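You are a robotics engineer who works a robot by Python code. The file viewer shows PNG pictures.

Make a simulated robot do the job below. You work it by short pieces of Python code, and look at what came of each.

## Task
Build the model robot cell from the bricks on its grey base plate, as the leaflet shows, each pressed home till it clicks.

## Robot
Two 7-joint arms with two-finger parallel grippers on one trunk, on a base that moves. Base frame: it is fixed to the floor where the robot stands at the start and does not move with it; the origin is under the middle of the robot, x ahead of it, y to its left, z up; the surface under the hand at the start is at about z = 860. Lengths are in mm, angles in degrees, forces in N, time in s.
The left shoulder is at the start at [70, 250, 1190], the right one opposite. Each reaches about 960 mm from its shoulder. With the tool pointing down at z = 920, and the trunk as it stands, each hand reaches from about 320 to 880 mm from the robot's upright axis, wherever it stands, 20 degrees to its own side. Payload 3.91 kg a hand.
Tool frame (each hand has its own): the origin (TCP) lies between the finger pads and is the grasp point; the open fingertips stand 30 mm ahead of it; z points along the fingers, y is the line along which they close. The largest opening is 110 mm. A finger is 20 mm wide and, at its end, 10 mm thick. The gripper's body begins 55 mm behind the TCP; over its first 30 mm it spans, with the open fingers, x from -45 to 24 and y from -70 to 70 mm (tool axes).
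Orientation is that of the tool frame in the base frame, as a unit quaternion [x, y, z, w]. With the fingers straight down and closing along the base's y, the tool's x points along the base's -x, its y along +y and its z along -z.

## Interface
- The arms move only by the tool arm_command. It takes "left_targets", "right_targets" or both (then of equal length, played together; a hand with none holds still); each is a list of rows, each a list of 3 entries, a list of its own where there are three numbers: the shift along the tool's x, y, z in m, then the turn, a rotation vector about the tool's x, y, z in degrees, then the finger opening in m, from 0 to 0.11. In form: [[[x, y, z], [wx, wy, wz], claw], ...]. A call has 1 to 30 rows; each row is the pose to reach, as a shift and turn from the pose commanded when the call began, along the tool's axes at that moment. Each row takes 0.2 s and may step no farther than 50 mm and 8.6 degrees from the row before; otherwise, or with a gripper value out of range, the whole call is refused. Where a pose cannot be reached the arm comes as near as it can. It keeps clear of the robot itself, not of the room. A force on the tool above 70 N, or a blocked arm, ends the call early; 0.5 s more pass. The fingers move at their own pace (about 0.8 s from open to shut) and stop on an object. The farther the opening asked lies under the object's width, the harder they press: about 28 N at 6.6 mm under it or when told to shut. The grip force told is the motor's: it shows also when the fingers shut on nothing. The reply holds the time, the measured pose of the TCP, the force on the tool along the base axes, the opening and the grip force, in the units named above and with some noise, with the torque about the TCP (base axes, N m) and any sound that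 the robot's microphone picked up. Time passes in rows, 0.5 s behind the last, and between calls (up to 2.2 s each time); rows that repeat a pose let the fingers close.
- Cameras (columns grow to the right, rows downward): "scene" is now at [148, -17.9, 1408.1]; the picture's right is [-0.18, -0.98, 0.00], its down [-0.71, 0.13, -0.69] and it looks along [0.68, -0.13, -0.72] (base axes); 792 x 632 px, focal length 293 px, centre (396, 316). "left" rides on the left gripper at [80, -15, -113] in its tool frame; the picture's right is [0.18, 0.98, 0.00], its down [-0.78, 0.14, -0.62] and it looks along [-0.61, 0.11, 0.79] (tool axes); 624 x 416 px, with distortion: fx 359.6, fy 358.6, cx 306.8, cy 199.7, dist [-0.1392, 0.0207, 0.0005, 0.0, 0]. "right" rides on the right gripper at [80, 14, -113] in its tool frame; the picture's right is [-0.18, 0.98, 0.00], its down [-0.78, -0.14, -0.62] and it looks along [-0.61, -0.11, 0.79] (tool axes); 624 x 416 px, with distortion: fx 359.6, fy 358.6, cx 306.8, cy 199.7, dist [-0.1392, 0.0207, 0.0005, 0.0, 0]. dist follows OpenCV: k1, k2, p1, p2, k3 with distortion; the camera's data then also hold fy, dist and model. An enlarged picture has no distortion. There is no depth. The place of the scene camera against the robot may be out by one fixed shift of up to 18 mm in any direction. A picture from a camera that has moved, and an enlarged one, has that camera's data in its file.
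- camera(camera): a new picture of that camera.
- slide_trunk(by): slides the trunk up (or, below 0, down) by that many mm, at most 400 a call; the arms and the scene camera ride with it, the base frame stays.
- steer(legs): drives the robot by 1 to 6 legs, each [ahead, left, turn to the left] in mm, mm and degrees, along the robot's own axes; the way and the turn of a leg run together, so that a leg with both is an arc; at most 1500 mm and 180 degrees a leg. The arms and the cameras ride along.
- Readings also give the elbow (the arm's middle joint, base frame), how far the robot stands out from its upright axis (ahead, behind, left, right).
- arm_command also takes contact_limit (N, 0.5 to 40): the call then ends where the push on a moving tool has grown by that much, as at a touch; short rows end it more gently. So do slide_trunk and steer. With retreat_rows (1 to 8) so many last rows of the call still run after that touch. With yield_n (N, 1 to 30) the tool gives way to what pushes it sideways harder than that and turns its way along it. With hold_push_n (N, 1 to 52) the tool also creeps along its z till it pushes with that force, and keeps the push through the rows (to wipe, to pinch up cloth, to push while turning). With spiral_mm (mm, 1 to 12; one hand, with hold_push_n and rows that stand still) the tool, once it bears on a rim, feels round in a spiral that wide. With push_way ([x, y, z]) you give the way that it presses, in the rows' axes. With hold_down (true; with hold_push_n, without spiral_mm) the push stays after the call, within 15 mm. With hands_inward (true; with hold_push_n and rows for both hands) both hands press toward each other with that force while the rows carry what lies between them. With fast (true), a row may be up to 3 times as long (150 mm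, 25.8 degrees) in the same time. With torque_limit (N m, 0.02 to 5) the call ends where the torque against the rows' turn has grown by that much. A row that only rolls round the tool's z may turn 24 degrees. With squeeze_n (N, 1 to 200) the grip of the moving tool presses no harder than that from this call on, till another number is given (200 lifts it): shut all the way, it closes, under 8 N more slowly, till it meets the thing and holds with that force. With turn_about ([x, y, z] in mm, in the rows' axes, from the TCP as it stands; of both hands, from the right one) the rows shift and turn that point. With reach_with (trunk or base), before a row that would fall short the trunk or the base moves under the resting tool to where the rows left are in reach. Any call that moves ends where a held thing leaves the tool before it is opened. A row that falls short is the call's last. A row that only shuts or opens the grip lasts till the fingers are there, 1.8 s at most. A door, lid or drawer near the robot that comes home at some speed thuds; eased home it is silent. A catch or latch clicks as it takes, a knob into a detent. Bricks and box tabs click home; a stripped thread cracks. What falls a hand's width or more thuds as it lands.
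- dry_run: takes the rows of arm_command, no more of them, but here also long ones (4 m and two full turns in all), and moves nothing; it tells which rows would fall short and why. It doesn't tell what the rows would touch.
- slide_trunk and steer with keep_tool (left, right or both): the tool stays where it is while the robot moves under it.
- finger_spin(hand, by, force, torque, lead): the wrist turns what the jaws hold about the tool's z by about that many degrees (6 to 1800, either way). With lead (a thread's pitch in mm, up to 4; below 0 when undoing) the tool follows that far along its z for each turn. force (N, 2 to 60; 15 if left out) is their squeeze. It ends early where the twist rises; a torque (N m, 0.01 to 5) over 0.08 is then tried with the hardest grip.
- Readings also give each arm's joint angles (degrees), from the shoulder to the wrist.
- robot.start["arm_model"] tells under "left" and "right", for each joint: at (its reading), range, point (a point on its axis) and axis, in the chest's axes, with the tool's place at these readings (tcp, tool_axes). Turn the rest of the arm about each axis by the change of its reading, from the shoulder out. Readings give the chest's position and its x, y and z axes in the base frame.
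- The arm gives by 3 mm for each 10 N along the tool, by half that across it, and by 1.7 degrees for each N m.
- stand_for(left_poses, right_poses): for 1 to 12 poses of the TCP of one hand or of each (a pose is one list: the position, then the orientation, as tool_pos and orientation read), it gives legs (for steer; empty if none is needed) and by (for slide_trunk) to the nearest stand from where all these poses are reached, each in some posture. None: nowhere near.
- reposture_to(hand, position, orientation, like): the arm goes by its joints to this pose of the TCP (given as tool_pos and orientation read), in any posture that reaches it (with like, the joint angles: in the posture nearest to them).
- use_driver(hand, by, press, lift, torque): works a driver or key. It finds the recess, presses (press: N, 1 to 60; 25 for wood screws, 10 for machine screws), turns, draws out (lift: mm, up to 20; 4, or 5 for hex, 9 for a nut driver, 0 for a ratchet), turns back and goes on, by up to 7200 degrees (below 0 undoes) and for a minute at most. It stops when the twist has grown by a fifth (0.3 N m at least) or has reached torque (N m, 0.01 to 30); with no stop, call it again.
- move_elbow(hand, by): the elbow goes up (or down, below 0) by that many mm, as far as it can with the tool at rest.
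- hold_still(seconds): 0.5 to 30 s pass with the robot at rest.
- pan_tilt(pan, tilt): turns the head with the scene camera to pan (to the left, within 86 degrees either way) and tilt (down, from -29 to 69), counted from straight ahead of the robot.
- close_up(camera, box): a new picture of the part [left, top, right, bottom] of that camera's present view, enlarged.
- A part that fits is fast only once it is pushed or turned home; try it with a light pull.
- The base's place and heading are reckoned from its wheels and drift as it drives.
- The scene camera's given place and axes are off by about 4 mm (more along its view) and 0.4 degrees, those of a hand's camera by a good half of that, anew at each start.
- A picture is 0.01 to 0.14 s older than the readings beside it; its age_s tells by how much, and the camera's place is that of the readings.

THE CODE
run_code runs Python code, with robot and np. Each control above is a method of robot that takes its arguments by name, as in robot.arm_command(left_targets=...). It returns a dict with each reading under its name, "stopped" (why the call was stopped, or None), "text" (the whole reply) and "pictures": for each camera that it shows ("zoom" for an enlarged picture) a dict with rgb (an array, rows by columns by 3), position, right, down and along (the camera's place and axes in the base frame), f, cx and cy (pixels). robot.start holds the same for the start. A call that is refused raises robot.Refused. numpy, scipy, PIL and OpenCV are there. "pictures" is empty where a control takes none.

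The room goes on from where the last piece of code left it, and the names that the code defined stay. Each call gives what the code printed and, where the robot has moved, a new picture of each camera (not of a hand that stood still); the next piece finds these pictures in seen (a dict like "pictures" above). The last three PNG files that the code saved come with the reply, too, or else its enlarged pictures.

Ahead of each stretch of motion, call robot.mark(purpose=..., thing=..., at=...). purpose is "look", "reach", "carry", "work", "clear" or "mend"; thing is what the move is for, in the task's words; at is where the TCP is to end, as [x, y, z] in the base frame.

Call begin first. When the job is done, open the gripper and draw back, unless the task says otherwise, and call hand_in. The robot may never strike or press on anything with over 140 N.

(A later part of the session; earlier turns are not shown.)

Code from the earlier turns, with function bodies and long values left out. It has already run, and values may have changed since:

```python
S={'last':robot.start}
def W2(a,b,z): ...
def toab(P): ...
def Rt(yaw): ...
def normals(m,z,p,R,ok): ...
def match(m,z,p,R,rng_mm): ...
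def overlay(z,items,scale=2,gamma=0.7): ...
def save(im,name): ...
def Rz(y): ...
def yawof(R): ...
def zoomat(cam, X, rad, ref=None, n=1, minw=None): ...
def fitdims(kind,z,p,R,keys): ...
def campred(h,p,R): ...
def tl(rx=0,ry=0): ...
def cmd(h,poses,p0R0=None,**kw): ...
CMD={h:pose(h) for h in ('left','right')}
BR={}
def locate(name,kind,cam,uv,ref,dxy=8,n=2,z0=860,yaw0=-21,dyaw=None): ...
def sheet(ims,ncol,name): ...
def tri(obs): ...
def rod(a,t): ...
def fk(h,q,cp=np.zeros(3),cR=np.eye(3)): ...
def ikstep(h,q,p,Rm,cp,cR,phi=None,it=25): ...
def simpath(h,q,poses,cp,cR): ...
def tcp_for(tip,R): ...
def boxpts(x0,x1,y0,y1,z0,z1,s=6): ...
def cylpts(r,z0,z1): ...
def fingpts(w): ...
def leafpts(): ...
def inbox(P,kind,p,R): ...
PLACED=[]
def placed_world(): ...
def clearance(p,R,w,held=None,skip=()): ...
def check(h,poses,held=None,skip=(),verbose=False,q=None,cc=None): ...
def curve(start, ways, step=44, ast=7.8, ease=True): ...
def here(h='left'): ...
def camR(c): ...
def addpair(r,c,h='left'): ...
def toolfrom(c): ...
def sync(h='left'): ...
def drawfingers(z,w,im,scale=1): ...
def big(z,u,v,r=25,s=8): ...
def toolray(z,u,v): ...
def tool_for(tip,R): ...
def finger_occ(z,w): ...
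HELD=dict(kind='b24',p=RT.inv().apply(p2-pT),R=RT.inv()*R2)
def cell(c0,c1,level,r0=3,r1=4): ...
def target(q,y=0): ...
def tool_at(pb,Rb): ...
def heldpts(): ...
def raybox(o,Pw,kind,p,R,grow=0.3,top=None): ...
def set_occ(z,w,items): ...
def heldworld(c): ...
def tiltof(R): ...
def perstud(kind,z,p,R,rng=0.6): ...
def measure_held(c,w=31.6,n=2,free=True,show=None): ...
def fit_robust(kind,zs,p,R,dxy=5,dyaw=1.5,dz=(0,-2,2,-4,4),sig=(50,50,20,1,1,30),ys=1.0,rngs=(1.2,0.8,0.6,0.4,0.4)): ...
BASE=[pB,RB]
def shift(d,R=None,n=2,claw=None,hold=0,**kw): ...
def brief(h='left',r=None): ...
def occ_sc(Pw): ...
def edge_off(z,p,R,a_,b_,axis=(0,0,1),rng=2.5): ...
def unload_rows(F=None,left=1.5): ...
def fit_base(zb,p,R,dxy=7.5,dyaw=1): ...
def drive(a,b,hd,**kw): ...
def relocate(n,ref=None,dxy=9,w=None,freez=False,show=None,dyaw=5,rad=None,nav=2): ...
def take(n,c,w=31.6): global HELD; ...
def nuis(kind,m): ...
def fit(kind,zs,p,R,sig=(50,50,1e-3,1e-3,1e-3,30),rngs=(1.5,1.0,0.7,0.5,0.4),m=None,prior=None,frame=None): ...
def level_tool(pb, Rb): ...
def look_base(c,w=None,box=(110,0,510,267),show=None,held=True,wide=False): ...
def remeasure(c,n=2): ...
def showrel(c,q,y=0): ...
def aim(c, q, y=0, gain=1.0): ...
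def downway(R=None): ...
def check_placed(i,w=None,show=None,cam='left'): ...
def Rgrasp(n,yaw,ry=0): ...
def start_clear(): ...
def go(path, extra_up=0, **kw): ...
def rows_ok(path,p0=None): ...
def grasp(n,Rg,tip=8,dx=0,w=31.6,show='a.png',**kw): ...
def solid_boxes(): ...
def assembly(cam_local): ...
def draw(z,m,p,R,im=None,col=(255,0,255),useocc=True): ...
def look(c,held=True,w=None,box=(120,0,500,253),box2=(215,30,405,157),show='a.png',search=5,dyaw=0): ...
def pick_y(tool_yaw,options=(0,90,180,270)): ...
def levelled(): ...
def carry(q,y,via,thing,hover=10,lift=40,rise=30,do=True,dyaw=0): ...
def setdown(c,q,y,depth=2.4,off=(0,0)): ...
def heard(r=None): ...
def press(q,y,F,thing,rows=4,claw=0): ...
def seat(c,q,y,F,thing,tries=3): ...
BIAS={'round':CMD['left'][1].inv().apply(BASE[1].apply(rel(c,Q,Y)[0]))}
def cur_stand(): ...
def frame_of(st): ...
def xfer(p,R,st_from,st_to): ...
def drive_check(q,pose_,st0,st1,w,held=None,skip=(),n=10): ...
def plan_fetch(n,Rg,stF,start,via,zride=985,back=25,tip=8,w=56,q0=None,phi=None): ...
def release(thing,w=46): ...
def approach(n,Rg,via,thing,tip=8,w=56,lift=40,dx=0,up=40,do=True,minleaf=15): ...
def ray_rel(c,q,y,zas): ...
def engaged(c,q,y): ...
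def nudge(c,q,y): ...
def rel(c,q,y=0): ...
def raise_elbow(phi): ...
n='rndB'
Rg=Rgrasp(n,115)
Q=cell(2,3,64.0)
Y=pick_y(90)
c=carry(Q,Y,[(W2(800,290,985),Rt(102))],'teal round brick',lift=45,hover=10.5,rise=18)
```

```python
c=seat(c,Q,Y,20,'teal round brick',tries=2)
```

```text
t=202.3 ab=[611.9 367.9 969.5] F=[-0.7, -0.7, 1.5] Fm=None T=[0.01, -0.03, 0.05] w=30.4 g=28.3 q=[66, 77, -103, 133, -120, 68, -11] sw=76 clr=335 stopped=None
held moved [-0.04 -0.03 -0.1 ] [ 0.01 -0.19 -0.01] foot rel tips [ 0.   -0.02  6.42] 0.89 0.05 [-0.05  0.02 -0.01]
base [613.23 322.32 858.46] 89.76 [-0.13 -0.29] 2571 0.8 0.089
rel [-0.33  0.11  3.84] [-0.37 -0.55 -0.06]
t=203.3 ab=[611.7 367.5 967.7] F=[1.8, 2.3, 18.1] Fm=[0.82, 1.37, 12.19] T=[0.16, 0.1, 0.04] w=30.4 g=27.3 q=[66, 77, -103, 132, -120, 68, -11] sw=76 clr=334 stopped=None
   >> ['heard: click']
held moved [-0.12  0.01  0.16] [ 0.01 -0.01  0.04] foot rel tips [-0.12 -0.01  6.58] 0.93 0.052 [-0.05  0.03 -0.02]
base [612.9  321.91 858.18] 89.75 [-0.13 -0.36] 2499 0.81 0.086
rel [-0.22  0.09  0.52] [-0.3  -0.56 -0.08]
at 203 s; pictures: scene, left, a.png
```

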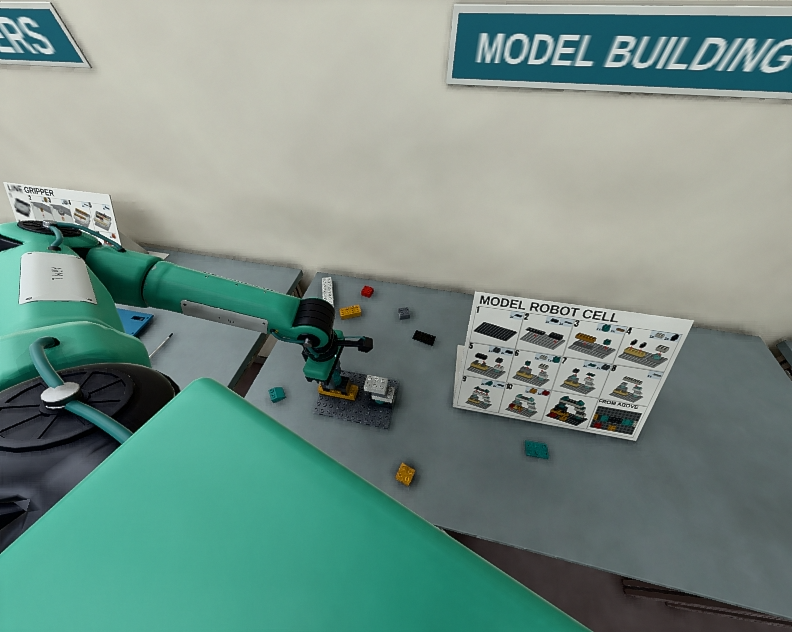

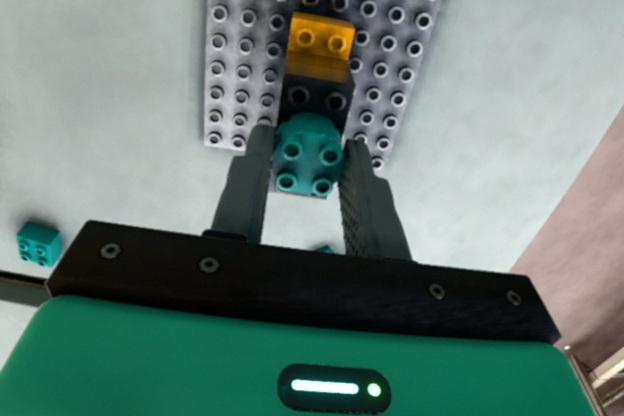

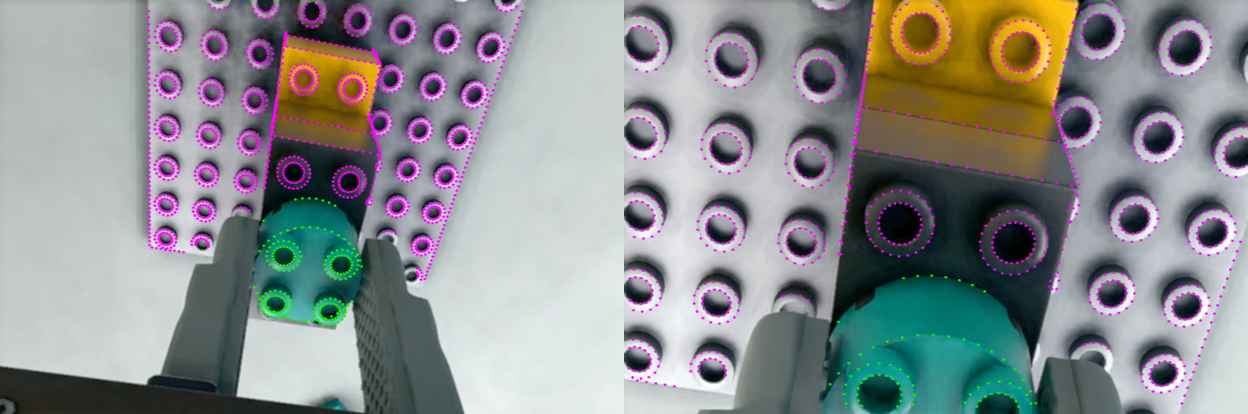

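```python
PLACED.append(('round',Q,Y))
c=release('teal round brick')
n='gB'; Rg=Rgrasp(n,112)
c=approach(n,Rg,[(W2(760,325,995),Rt(102))],'grey 2x2 brick',lift=38)
c=grasp(n,Rgrasp(n,112),tip=8,show='b.png'); HELD['lev']=levelled()
assert 29<S['last']['left_grip_width']<32
Q=cell(2,3,83.2); Y=pick_y(90)
c=carry(Q,Y,[(W2(750,345,1003),Rt(100))],'grey 2x2 brick',lift=45,hover=10.5,rise=16)
c=seat(c,Q,Y,20,'grey 2x2 brick',tries=2)
```

```text
t=204.2 ab=[612.3 368.1 965.7] F=[-0.6, 0.3, -0.5] Fm=None T=[0.0, 0.01, 0.0] w=46.4 g=0.2 q=[65, 77, -103, 132, -120, 68, -11] sw=76 clr=335 stopped=None
check n=10 {'leaf': (124, 5), 'wall': (76, 9), 'table': (48, 9), 'loose': (50, 9), 'model': (16, 0), 'arm': (213, 7), 'jmargin': (11, 0), 'ik': (0, 9)} end q [ 71.  42. -94.  73. -99.  71. -17.] swivel 84
t=206.8 ab=[910.1 252.5 939.1] F=[0.5, -0.3, -0.7] Fm=None T=[0.0, 0.02, -0.02] w=56.1 g=0.1 q=[71, 42, -92, 75, -100, 71, -16] sw=86 clr=216 stopped=None
gB [905.4 257.3 858.7] yaw 21.8 shift [-3.8  1.9 -0.3] 0.87 0.068
clear {'leaf': 156, 'wall': 80, 'table': 8, 'loose': 35, 'model': 183}
t=208.4 ab=[906.  253.8 896.2] F=[1.1, -0.9, 0.1] Fm=None T=[0.02, 0.0, 0.01] w=30.3 g=27.7 q=[67, 41, -93, 72, -102, 68, -17] sw=85 clr=215 stopped=None
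held gB foot rel tips [-0.42  0.04  7.26] tilt [ 0.52 -0.03] yaw 21.64 tool yaw 111.86 0.91 0.066
check n=12 {'leaf': (131, 4), 'wall': (80, 0), 'table': (3, 0), 'loose': (42, 0), 'model': (6, 11), 'arm': (214, 1), 'jmargin': (9, 10), 'ik': (0, 11)} end q [  67.   78.  -99.  134. -117.   71.  -11.] swivel 78
t=211.3 ab=[612.3 368.6 997.2] F=[0.0, -0.8, -0.9] Fm=None T=[-0.03, -0.02, 0.02] w=30.3 g=28.4 q=[66, 79, -98, 135, -116, 72, -12] sw=79 clr=342 stopped=None
held moved [ 0.07  0.02 -0.06] [-0.03  0.08  0.01] foot rel tips [-0.35  0.06  7.2 ] 0.94 0.057 [-0.05  0.   -0.06]
base [612.6  323.01 858.53] 89.84 [-0.09 -0.23] 2738 0.79 0.092
rel [ 0.81  0.42 10.82] [ 0.28 -0.11 -0.12]
t=212.2 ab=[611.9 367.5 990.6] F=[0.0, 0.6, 1.9] Fm=None T=[0.01, -0.01, -0.02] w=30.3 g=27.7 q=[66, 78, -98, 134, -118, 71, -11] sw=78 clr=339 stopped=None
held moved [-0.03  0.03  0.07] [-0.07 -0.01  0.04] foot rel tips [-0.38  0.1   7.27] 0.95 0.055 [-0.05  0.   -0.05]
base [611.2  321.73 858.82] 89.83 [ 0.06 -0.26] 2748 0.8 0.093
rel [-0.03  0.22  3.31] [ 0.24 -0.12 -0.19]
t=213.2 ab=[613.  367.9 986.4] F=[-1.0, 2.2, 18.3] Fm=[-0.6, 2.21, 11.76] T=[0.08, 0.01, 0.03] w=30.3 g=28.2 q=[65, 78, -98, 134, -118, 71, -11] sw=78 clr=337 stopped=None
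   >> ['heard: click']
held moved [ 0.07  0.02 -0.05] [-0.04  0.07 -0.02] foot rel tips [-0.32  0.12  7.22] 0.94 0.058 [-0.05 -0.   -0.05]
base [611.6  321.66 858.8 ] 89.8 [-0.04 -0.29] 2751 0.81 0.091
rel [-0.09  0.15 -0.01] [ 0.23 -0.16 -0.15]
at 213 s; pictures: scene, left, b.png, a.png
```

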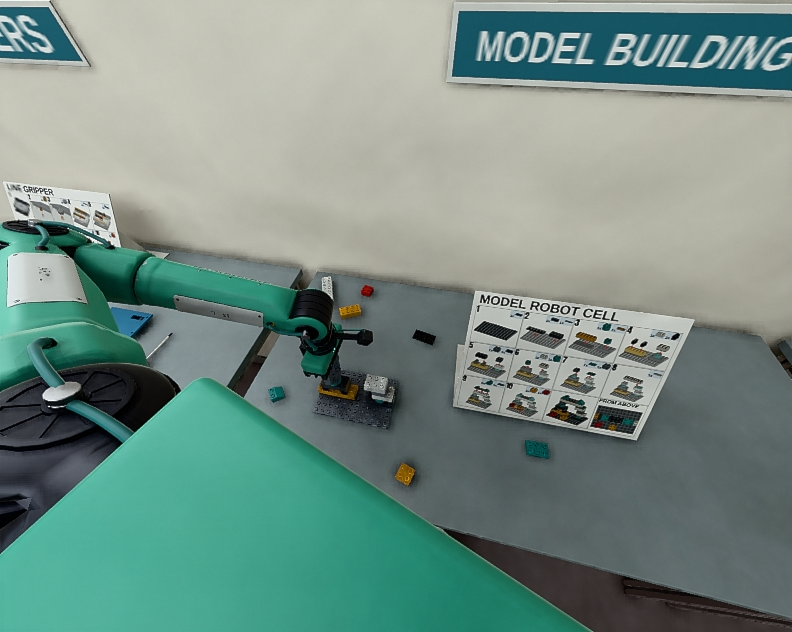

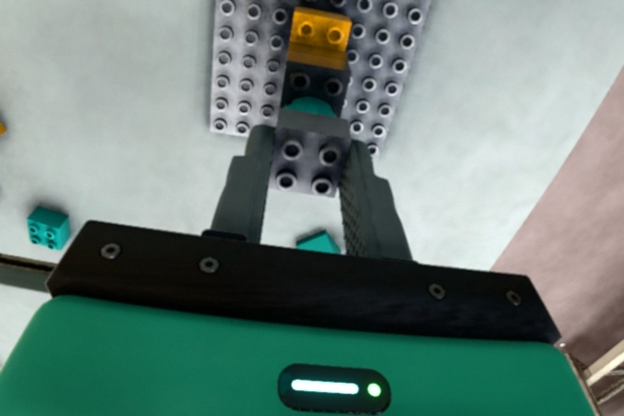

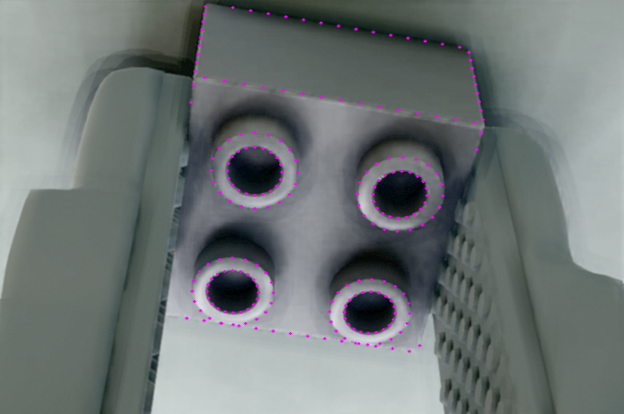

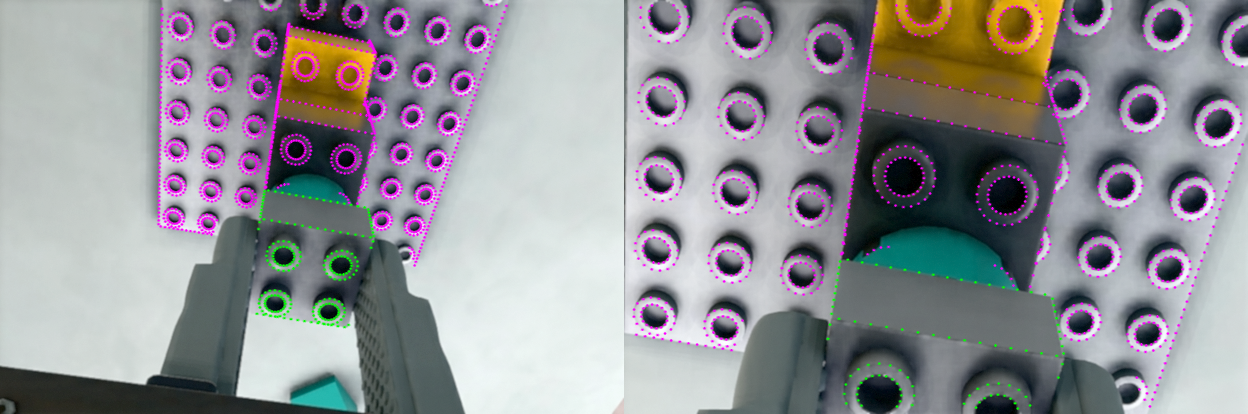

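```python
PLACED.append(('b22',Q,Y))
c=release('grey 2x2 brick')
n='t23p'; Rg=Rgrasp(n,92)
c=approach(n,Rg,[(W2(590,200,1020),Rg)],'teal 2x3 plate',lift=36,tip=2,up=40)
c=grasp(n,Rgrasp(n,92),tip=1.8,dx=0,show='a.png'); HELD['lev']=levelled()
```

```text
t=214.1 ab=[612.7 368.1 986.9] F=[0.2, -1.0, 0.6] Fm=None T=[0.03, -0.01, -0.06] w=45.5 g=0.0 q=[65, 78, -98, 134, -118, 71, -11] sw=78 clr=338 stopped=None
check n=14 {'leaf': (34, 13), 'wall': (388, 0), 'table': (42, 13), 'loose': (99, 0), 'model': (17, 0), 'arm': (151, 12), 'jmargin': (7, 1), 'ik': (0, 13)} end q [  63.    0.  -95.   85. -116.   84.   18.] swivel 104
t=217.6 ab=[ 579.1 -120.7  933.4] F=[0.3, 0.2, 0.5] Fm=None T=[0.02, 0.0, -0.01] w=55.6 g=0.1 q=[64, 1, -94, 86, -117, 84, 18] sw=105 clr=151 stopped=None
t23p [ 573.2 -116.7  858.9] yaw -88.1 shift [-2.1  1.2 -0.1] 0.91 0.054
clear {'leaf': 23, 'wall': 424, 'table': 1, 'loose': 99, 'model': 298}
t=219.4 ab=[ 572.  -119.5  892.6] F=[-0.2, 0.3, -0.2] Fm=None T=[-0.01, 0.02, 0.04] w=30.8 g=28.3 q=[61, 0, -97, 83, -119, 81, 17] sw=105 clr=145 stopped=None
held t23p foot rel tips [-0.29  0.02  2.45] tilt [0.08 0.72] yaw -88.21 tool yaw 92.03 0.94 0.052
at 219 s; pictures: scene, left, b.png, a.png
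```

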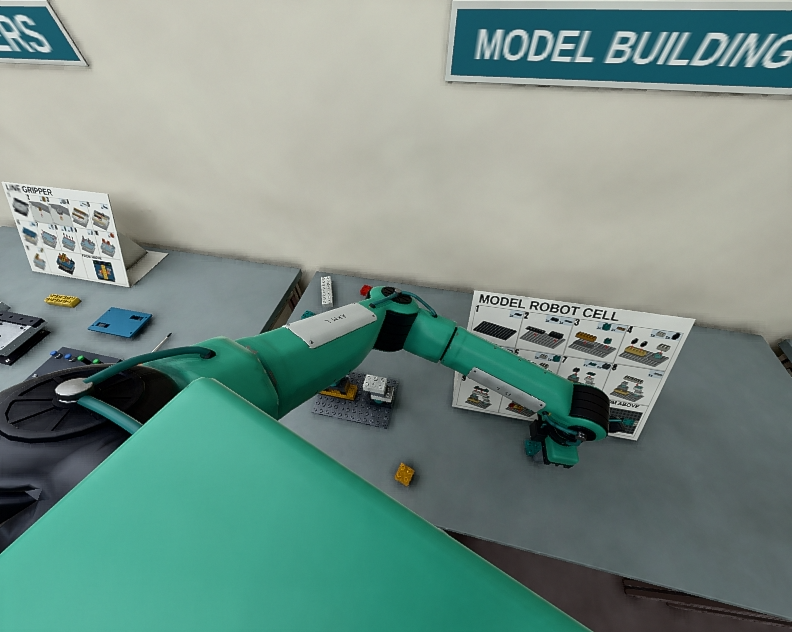

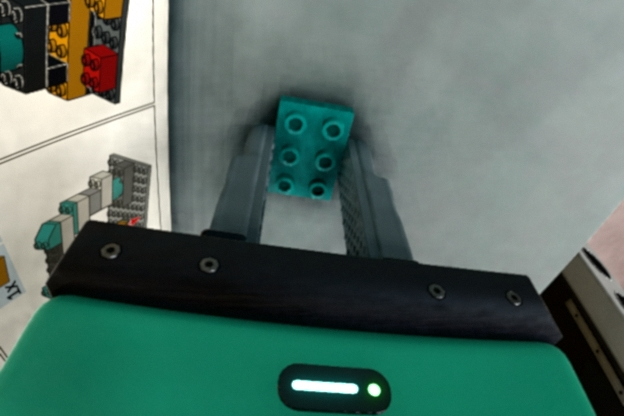

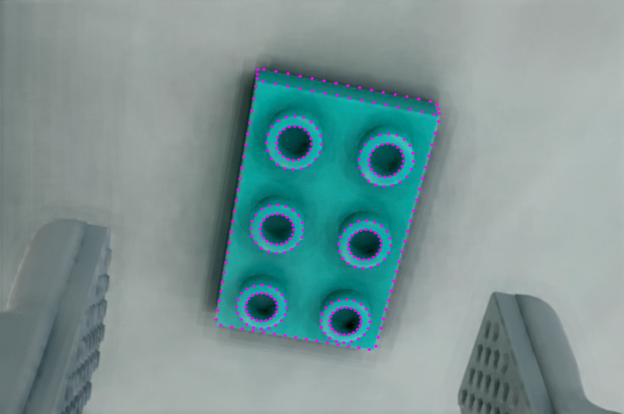

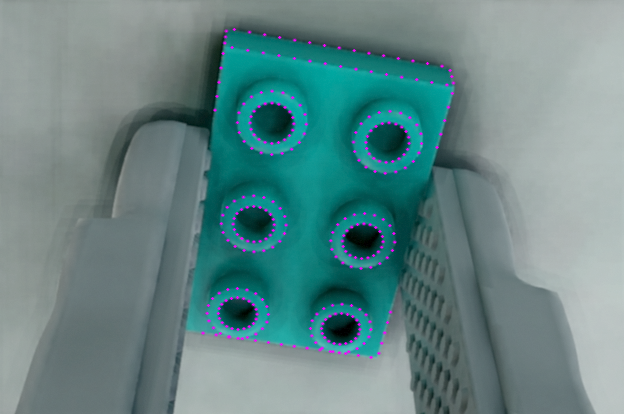

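```python
assert 29<S['last']['left_grip_width']<32
Q=cell(8,10,96.0); Y=pick_y(90,(0,180)); p0,R0,_=here()
c=carry(Q,Y,[(W2(590,160,1018),None)],'teal 2x3 plate',lift=30,hover=10.5,rise=14)
c=seat(c,Q,Y,24,'teal 2x3 plate',tries=2)
```

```text
check n=13 {'leaf': (30, 0), 'wall': (387, 12), 'table': (3, 0), 'loose': (99, 0), 'model': (6, 12), 'arm': (144, 0), 'jmargin': (11, 11), 'ik': (0, 12)} end q [  68.   61.  -96.  133. -115.   80.    3.] swivel 87
t=222.4 ab=[ 609.9  262.3 1004.6] F=[1.0, -0.3, 0.5] Fm=None T=[0.02, 0.02, -0.01] w=30.8 g=27.9 q=[68, 61, -96, 134, -116, 80, 4] sw=88 clr=262 stopped=None
held moved [-0.1  -0.    0.12] [-0.03 -0.24 -0.07] foot rel tips [-0.39  0.02  2.57] 0.97 0.048 [-0.04 -0.01  0.  ]
base [612.24 324.09 858.88] 89.84 [-0.   -0.26] 2760 0.73 0.105
rel [-0.65  1.53  9.21] [-0.28 -0.68 -0.05]
t=223.3 ab=[612.2 264.1 997.7] F=[0.3, -1.0, 2.0] Fm=None T=[-0.02, 0.0, 0.04] w=30.8 g=27.8 q=[67, 61, -96, 133, -117, 79, 3] sw=88 clr=260 stopped=None
held moved [-0.09  0.    0.07] [-0.02 -0.11 -0.  ] foot rel tips [-0.48  0.02  2.64] 0.96 0.045 [-0.05 -0.   -0.02]
base [612.   322.59 859.25] 89.86 [-0.06 -0.27] 2653 0.74 0.098
rel [0.19 0.16 3.14] [-0.4  -0.66 -0.05]
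t=224.4 ab=[612.9 262.5 995. ] F=[0.6, 2.4, 22.2] Fm=[1.14, 1.89, 14.74] T=[0.06, -0.03, 0.03] w=30.8 g=28.7 q=[67, 60, -96, 132, -117, 79, 3] sw=88 clr=260 stopped=None
   >> ['heard: click']
held moved [-0.04 -0.    0.01] [-0.05 -0.02  0.04] foot rel tips [-0.52  0.02  2.65] 0.96 0.055 [-0.04 -0.01 -0.03]
base [612.76 322.32 858.81] 89.88 [-0.06 -0.34] 2561 0.75 0.096
rel [ 0.29  0.13 -0.47] [-0.44 -0.68 -0.08]
at 224 s; pictures: scene, left, a.png
```

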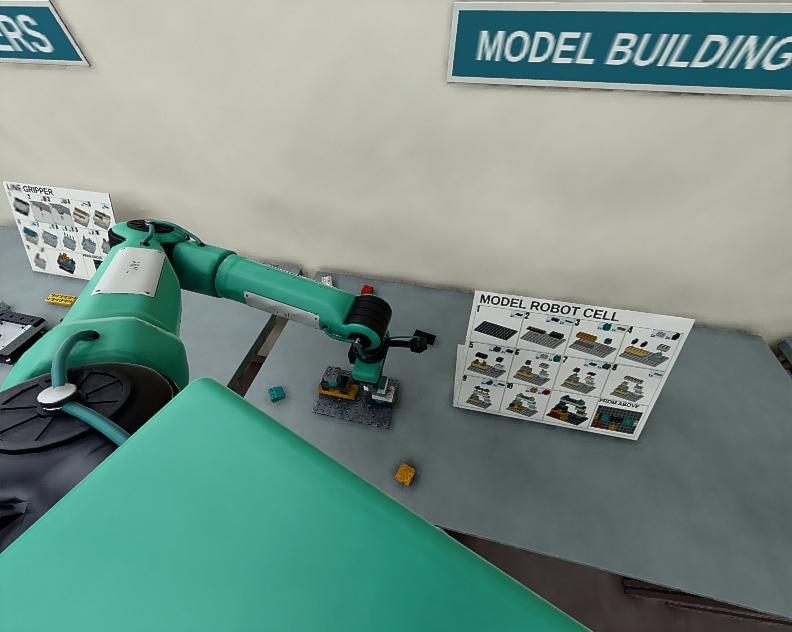

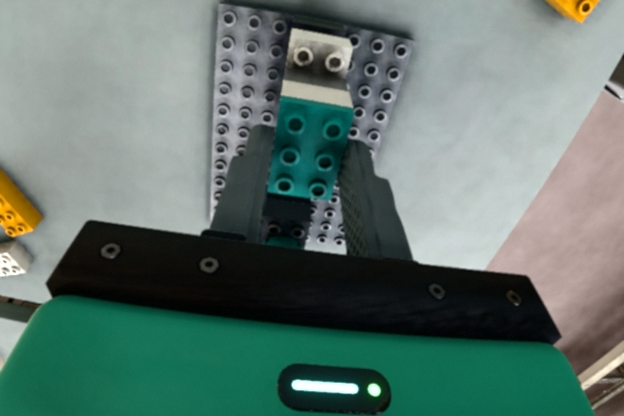

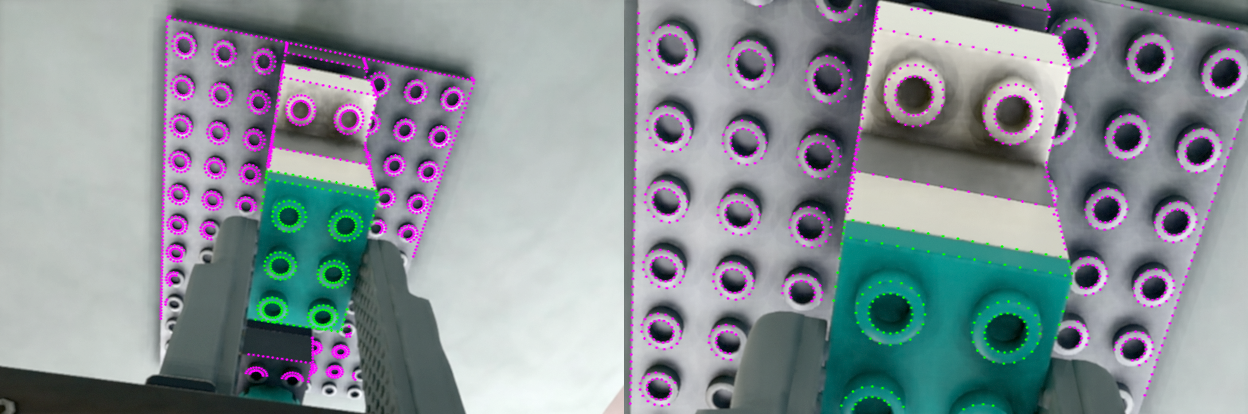

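```python
PLACED.append(('p23',Q,Y))
c=release('teal 2x3 plate')
n='w28'; BR[n]['p']=W2(946,527,859); Rg=Rgrasp(n,23)
c=approach(n,Rg,[(W2(730,350,1012),Rt(68))],'white 2x8 brick',lift=26,up=48)
c=grasp(n,Rgrasp(n,23),tip=7.5,show='b.png'); HELD['lev']=levelled()
assert 29<S['last']['left_grip_width']<32
Q=cell(2,9,102.4); Y=pick_y(90,(0,180))
c=carry(Q,Y,[(W2(760,410,1022),Rt(66))],'white 2x8 brick',lift=50,hover=11,rise=16)
```

```text
t=225.5 ab=[613.3 262.4 995. ] F=[0.5, 0.3, 0.3] Fm=None T=[0.01, -0.02, 0.0] w=46.1 g=0.1 q=[67, 60, -96, 133, -117, 79, 3] sw=88 clr=258 stopped=None
check n=12 {'leaf': (131, 0), 'wall': (58, 11), 'table': (56, 11), 'loose': (53, 8), 'model': (16, 1), 'arm': (261, 0), 'jmargin': (12, 0), 'ik': (0, 11)} end q [  71.   60.  -94.   62.  -89.   67. -137.] swivel 76
t=229.3 ab=[944.1 524.4 947.1] F=[0.0, 0.5, -0.1] Fm=None T=[0.01, 0.0, -0.01] w=56.0 g=0.2 q=[71, 61, -94, 64, -90, 67, -136] sw=77 clr=474 stopped=None
w28 [948.4 524.9 859.3] yaw 22.8 shift [ 2.4 -2.1  0.3] 0.82 0.072
clear {'leaf': 382, 'wall': 55, 'table': 8, 'loose': 74, 'model': 218}
t=231.6 ab=[947.  524.4 897.7] F=[-0.4, -0.1, -0.2] Fm=None T=[-0.01, -0.02, 0.02] w=30.6 g=28.4 q=[66, 57, -94, 58, -88, 63, -139] sw=74 clr=472 stopped=None
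held w28 foot rel tips [-0.3   0.11  7.44] tilt [ 0.13 -0.57] yaw 22.78 tool yaw 22.35 0.9 0.067
check n=14 {'leaf': (169, 13), 'wall': (48, 0), 'table': (3, 0), 'loose': (31, 0), 'model': (6, 13), 'arm': (303, 13), 'jmargin': (8, 12), 'ik': (0, 13)} end q [  70.   71.  -97.  136. -113.   77.   -5.] swivel 83
t=235.5 ab=[ 613.1  316.7 1016.7] F=[-0.1, 0.2, 0.1] Fm=None T=[-0.01, -0.03, 0.03] w=30.6 g=28.2 q=[69, 71, -96, 136, -114, 77, -5] sw=84 clr=306 stopped=None
held moved [ 0.3  -0.03 -0.18] [-0.04  0.37 -0.02] foot rel tips [-0.    0.08  7.26] 0.9 0.07 [ 0.03 -0.16  0.11]
base [611.97 323.6  858.26] 89.81 [-0.14 -0.27] 1747 0.8 0.085
rel [-2.71 -0.28 10.68] [0.35 0.23 0.04]
at 235 s; pictures: scene, left, b.png, a.png
```

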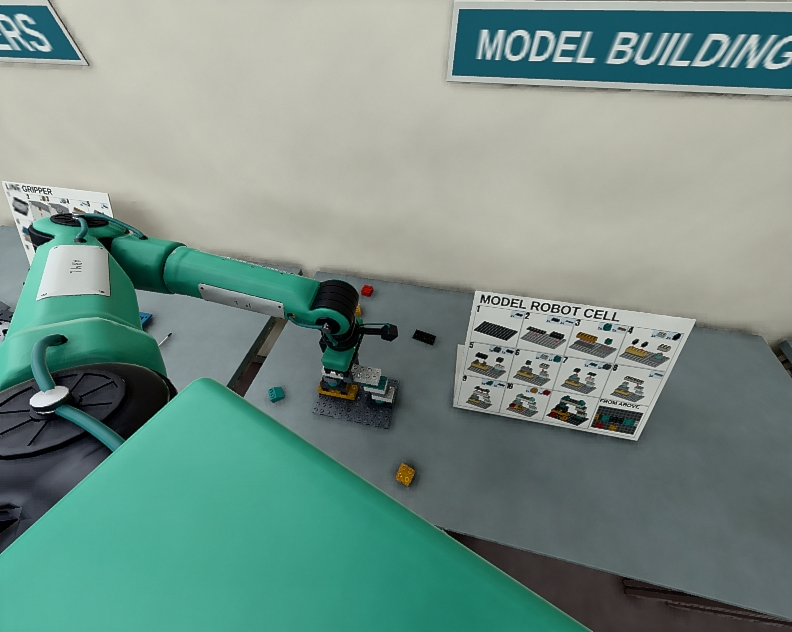

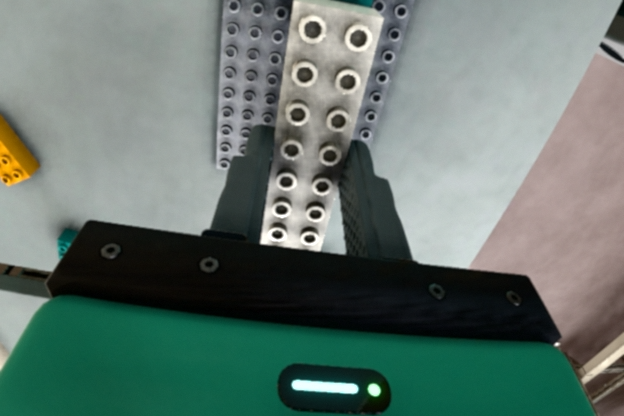

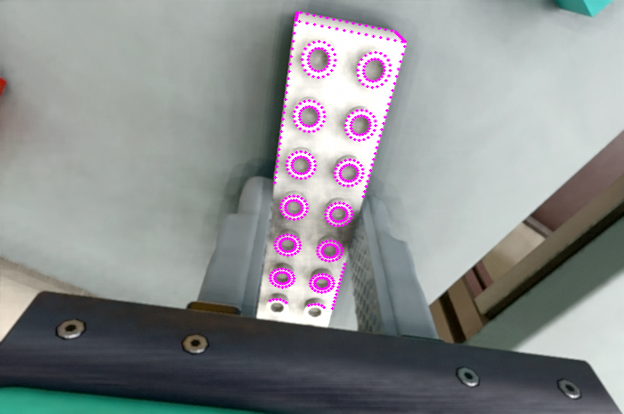

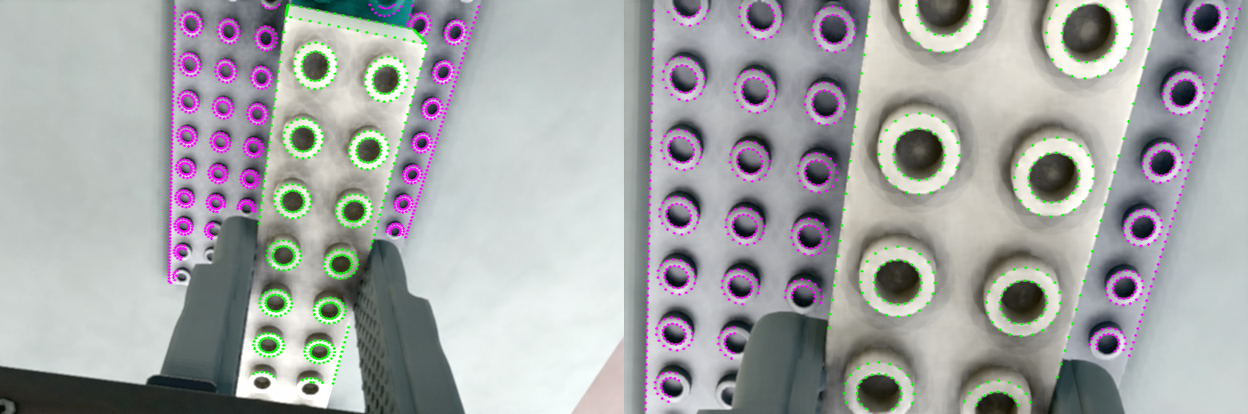

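```python
c=seat(c,Q,Y,0,'white 2x8 brick',tries=2); print(engaged(c,Q,Y))
z=zoomat('scene',target(Q)[0]+[0,0,-5],70,n=2); save(overlay(z,[],1),'b.png')
```

```text
t=236.3 ab=[ 612.6  319.  1009.8] F=[0.3, -0.7, 2.1] Fm=None T=[0.03, -0.06, -0.02] w=30.6 g=27.8 q=[68, 71, -97, 136, -115, 76, -5] sw=83 clr=307 stopped=None
held moved [-0.08 -0.03  0.02] [ 0.02 -0.09  0.01] foot rel tips [-0.09  0.05  7.29] 0.92 0.07 [ 0.02 -0.18  0.09]
base [613.28 322.27 858.13] 89.84 [-0.15 -0.23] 1737 0.81 0.087
rel [0.01 0.03 3.67] [ 0.26  0.09 -0.  ]
True
at 236 s; pictures: scene, left, a.png, b.png
```

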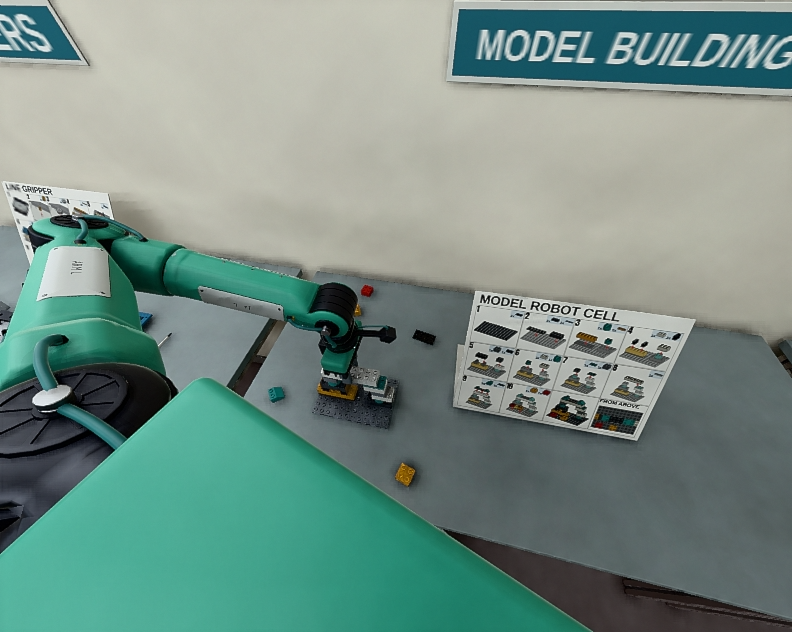

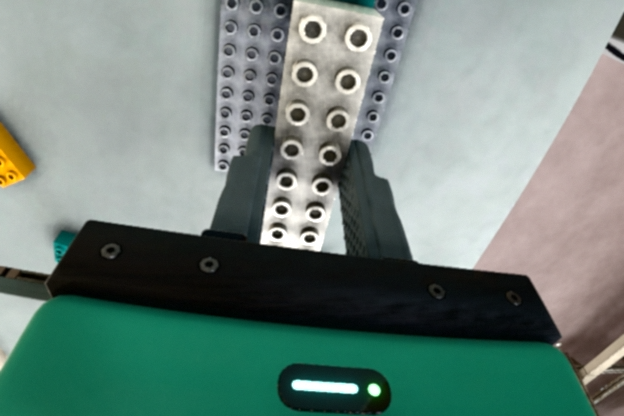

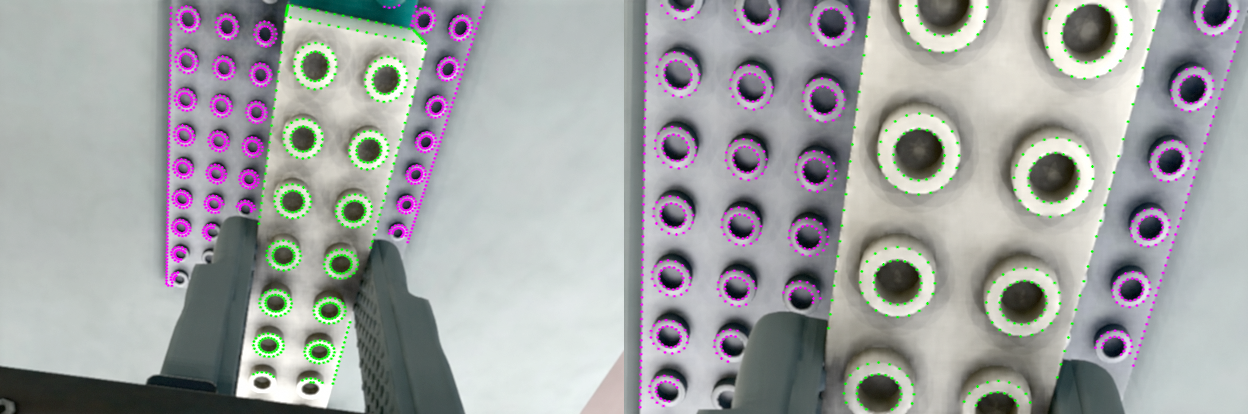

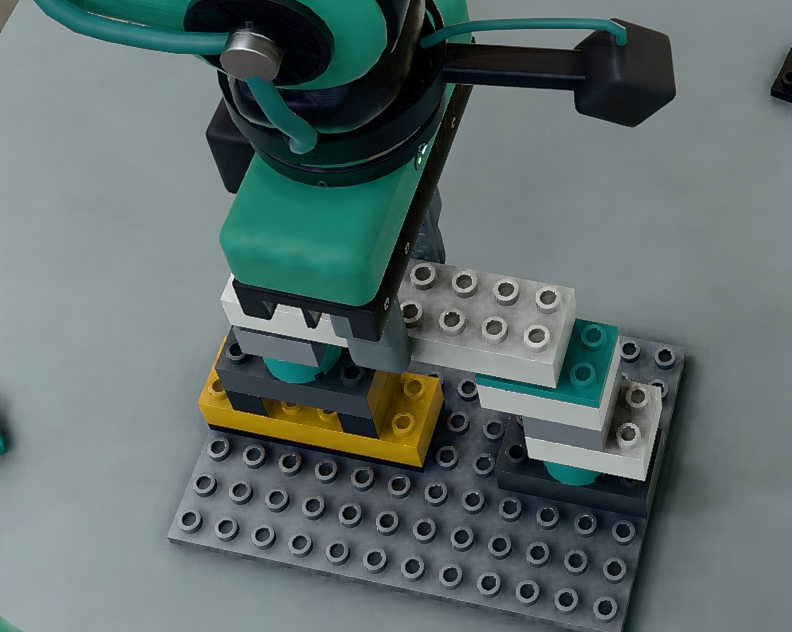

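```python
c=press(Q,Y,28,'white 2x8 brick',rows=5)
z=zoomat('scene',target(Q)[0]+[0,0,-5],70,n=2); save(overlay(z,[],1),'b.png')
```

```text
t=237.5 ab=[ 612.   320.1 1006.5] F=[2.2, 1.8, 26.3] Fm=[1.69, 1.72, 18.82] T=[0.1, -0.04, 0.08] w=30.6 g=28.2 q=[68, 71, -97, 135, -116, 76, -5] sw=83 clr=305 stopped=None
   >> ['heard: click']
held moved [-0.07  0.04 -0.03] [-0.04 -0.14  0.06] foot rel tips [-0.15  0.09  7.26] 0.91 0.079 [ 0.03 -0.16  0.08]
base [612.29 320.84 858.46] 89.85 [ 0.01 -0.22] 1720 0.82 0.081
rel [-0.01  0.14  0.14] [-0.   -0.06 -0.01]
at 238 s; pictures: scene, left, a.png, b.png
```

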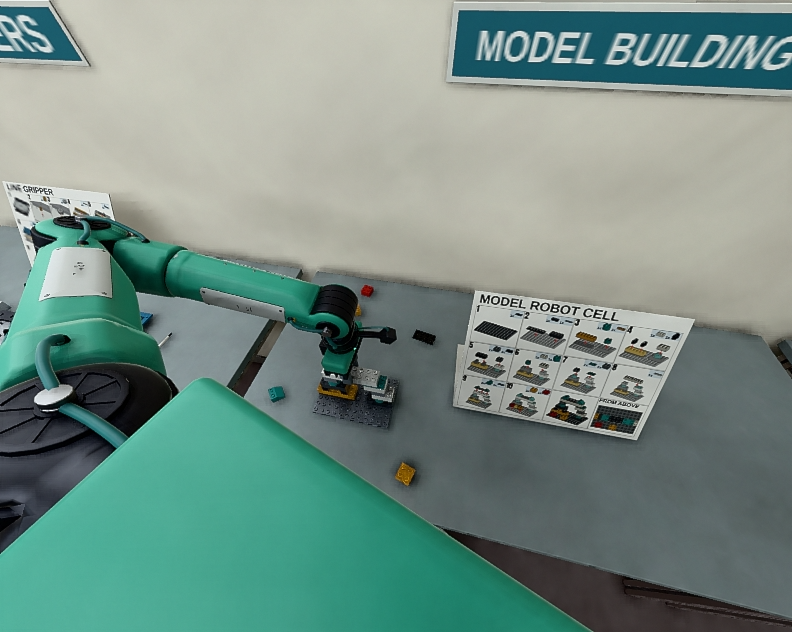

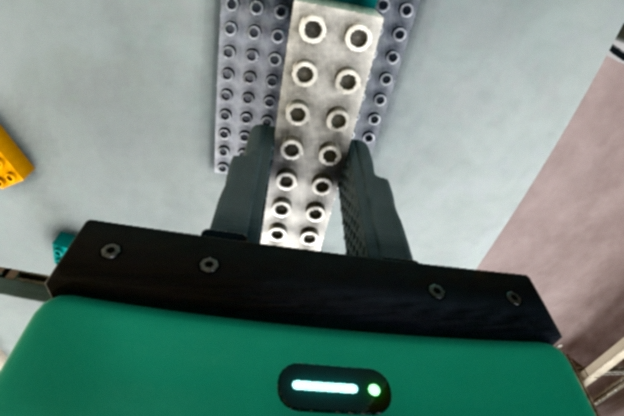

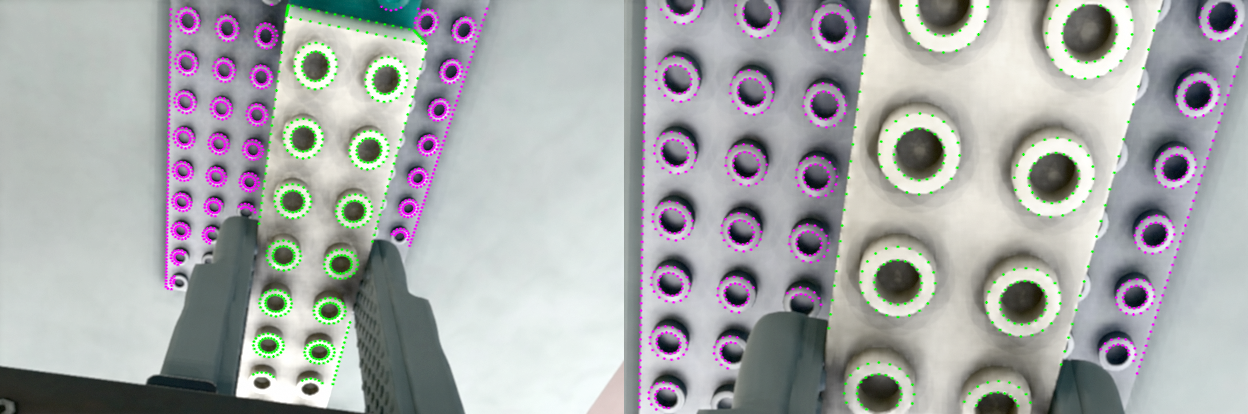

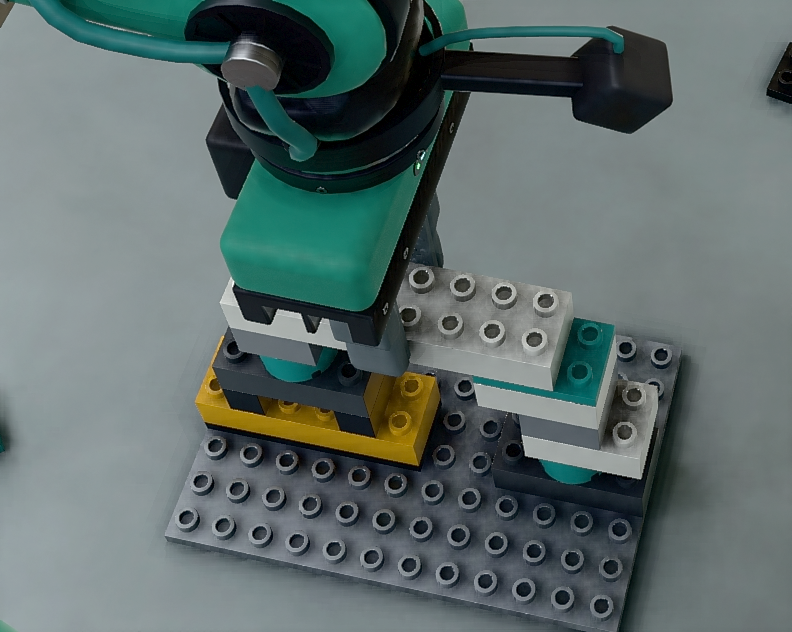

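```python
PLACED.append(('b28',Q,Y))
c=release('white 2x8 brick')
n='k24p'; Rg=Rgrasp(n,78)
pg=tool_for(BR[n]['p']+[0,0,2],Rg); print({k:int(v) for k,v in clearance(pg,Rg,44,skip=(n,)).items()})
via=[(W2(730,300,1030),Rt(86)),(W2(828,235,955),Rg)]
path=approach(n,Rg,via,'',lift=34,tip=2,up=36,do=False)
```

```text
t=238.5 ab=[ 611.7  320.3 1006.4] F=[1.0, -0.6, -0.1] Fm=None T=[-0.01, 0.0, 0.01] w=45.4 g=0.1 q=[68, 71, -97, 136, -116, 76, -5] sw=83 clr=306 stopped=None
{'leaf': 52, 'wall': 165, 'table': 2, 'loose': 99, 'model': 124}
check n=10 {'leaf': (42, 7), 'wall': (165, 8), 'table': (38, 9), 'loose': (99, 0), 'model': (13, 0), 'arm': (112, 9), 'jmargin': (9, 0), 'ik': (0, 9)} end q [  69.   39.  -94.   86. -105.   72.  -34.] swivel 87
at 239 s; pictures: scene, left
```

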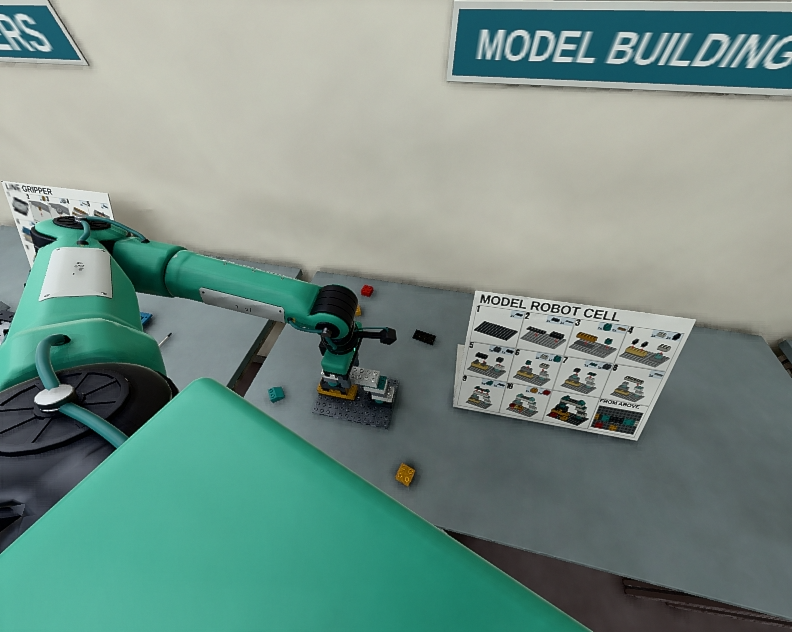

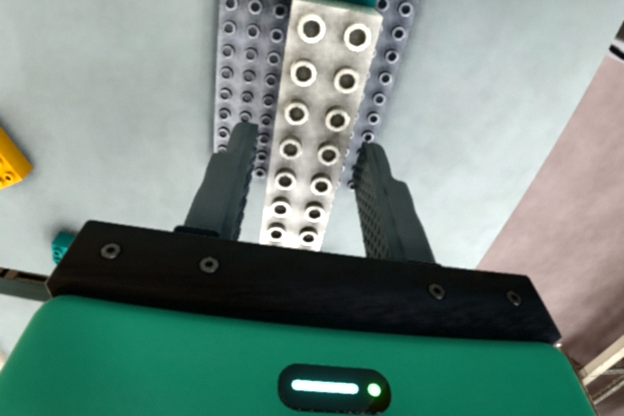

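```python
import inspect
names=['approach','grasp','carry','seat','setdown','press','release','Rgrasp','pick_y','target','cell','levelled','engaged','look','relocate']
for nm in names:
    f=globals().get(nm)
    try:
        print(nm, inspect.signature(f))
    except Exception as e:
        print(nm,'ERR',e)
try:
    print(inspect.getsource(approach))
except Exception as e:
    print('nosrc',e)
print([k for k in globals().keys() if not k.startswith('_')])
brief()
```

```text
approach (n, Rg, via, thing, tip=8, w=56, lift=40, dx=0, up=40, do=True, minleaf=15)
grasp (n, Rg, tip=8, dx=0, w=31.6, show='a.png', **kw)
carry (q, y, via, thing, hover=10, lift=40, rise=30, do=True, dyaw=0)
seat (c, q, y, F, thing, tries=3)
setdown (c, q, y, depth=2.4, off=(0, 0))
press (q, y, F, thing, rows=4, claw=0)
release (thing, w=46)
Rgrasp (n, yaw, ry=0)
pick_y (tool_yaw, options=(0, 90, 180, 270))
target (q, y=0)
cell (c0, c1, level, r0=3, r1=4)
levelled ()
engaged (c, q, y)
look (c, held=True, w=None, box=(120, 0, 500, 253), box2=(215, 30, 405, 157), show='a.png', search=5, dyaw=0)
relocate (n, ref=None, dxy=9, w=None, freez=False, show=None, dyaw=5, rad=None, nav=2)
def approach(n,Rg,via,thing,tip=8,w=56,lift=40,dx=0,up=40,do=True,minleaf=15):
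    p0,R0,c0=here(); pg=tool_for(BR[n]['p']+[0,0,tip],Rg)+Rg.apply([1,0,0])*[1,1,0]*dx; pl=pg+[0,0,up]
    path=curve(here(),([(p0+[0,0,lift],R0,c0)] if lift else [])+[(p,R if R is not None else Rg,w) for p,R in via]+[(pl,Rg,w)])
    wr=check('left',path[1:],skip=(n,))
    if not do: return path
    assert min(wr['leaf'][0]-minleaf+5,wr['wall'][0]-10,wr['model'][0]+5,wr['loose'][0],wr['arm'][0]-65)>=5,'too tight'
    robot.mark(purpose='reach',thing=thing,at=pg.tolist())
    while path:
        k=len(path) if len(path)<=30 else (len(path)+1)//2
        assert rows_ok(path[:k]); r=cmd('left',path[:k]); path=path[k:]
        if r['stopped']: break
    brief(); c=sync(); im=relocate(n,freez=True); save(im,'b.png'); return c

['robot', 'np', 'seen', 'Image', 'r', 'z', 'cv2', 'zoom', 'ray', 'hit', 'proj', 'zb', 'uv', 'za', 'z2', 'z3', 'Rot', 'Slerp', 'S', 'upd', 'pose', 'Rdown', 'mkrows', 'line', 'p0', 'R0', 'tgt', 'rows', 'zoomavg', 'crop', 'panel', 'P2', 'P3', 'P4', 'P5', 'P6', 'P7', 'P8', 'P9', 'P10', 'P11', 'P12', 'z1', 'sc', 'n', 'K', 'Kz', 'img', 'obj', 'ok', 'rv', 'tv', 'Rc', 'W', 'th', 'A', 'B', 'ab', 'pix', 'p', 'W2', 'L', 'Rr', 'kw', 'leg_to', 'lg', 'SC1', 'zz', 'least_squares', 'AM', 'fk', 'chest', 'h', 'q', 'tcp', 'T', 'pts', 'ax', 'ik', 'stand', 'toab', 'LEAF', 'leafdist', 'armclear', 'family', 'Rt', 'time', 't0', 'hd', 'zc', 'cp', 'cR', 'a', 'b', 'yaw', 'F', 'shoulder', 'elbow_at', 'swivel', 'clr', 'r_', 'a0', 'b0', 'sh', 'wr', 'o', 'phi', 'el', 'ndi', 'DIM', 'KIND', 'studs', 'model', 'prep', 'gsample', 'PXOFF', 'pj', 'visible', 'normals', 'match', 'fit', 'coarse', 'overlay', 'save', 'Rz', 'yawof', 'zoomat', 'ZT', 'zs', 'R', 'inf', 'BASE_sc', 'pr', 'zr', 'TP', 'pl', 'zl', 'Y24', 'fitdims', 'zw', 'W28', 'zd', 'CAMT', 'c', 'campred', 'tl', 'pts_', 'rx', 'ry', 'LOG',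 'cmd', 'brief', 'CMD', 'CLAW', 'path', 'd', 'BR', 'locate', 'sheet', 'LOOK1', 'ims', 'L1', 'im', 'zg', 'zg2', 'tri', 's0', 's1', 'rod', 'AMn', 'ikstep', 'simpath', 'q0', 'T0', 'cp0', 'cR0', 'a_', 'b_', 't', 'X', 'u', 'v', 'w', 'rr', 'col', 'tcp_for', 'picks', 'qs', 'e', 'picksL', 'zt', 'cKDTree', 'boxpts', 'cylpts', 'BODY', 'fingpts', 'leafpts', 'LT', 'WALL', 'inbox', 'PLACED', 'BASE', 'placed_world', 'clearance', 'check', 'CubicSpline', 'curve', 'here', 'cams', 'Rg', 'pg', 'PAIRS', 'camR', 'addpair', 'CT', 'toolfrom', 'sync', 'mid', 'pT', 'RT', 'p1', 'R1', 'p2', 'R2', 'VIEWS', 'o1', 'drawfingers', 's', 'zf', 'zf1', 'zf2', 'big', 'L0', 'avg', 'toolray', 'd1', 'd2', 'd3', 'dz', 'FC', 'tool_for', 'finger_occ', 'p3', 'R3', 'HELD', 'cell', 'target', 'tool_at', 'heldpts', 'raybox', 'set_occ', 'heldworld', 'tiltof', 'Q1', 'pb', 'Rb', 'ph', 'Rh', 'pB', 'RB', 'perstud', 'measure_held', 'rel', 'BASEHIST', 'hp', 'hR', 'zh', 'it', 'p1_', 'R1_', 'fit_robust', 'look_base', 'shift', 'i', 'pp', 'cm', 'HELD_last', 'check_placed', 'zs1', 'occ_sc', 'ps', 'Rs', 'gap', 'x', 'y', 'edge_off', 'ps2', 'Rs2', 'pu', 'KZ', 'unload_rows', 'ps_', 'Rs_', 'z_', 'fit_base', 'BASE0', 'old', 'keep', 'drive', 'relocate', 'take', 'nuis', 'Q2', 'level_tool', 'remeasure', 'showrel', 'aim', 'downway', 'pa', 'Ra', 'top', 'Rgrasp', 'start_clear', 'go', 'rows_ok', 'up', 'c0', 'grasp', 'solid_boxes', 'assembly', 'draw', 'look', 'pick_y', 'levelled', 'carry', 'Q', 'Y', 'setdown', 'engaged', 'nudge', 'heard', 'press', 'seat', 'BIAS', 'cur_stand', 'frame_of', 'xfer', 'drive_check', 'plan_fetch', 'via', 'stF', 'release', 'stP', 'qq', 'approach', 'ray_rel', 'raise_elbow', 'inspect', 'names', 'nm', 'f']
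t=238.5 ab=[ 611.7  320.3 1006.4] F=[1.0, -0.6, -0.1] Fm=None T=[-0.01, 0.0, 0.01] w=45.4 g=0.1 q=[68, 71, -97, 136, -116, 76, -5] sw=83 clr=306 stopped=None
at 239 s; pictures: none, as the robot has not moved
```

```python
for n,b in BR.items(): print(n,b['kind'],toab(b['p'])[0].round(1),round(yawof(b['R'])+21,1))
```

```text
slopeB slope [ 983.5 -302.5  859. ] -77.4
k24p p24 [830.4 182.7 859. ] 78.0
slopeA slope [571.2 524.7 859. ] -49.4
y22 b22 [458.8 169.2 859. ] -16.6
red b22 [978.4 394.9 859. ] -10.1
y24 b24 [881.  424.2 859. ] 117.5
t22 b22 [822. 537. 859.] -25.0
at 239 s; pictures: none, as the robot has not moved
```

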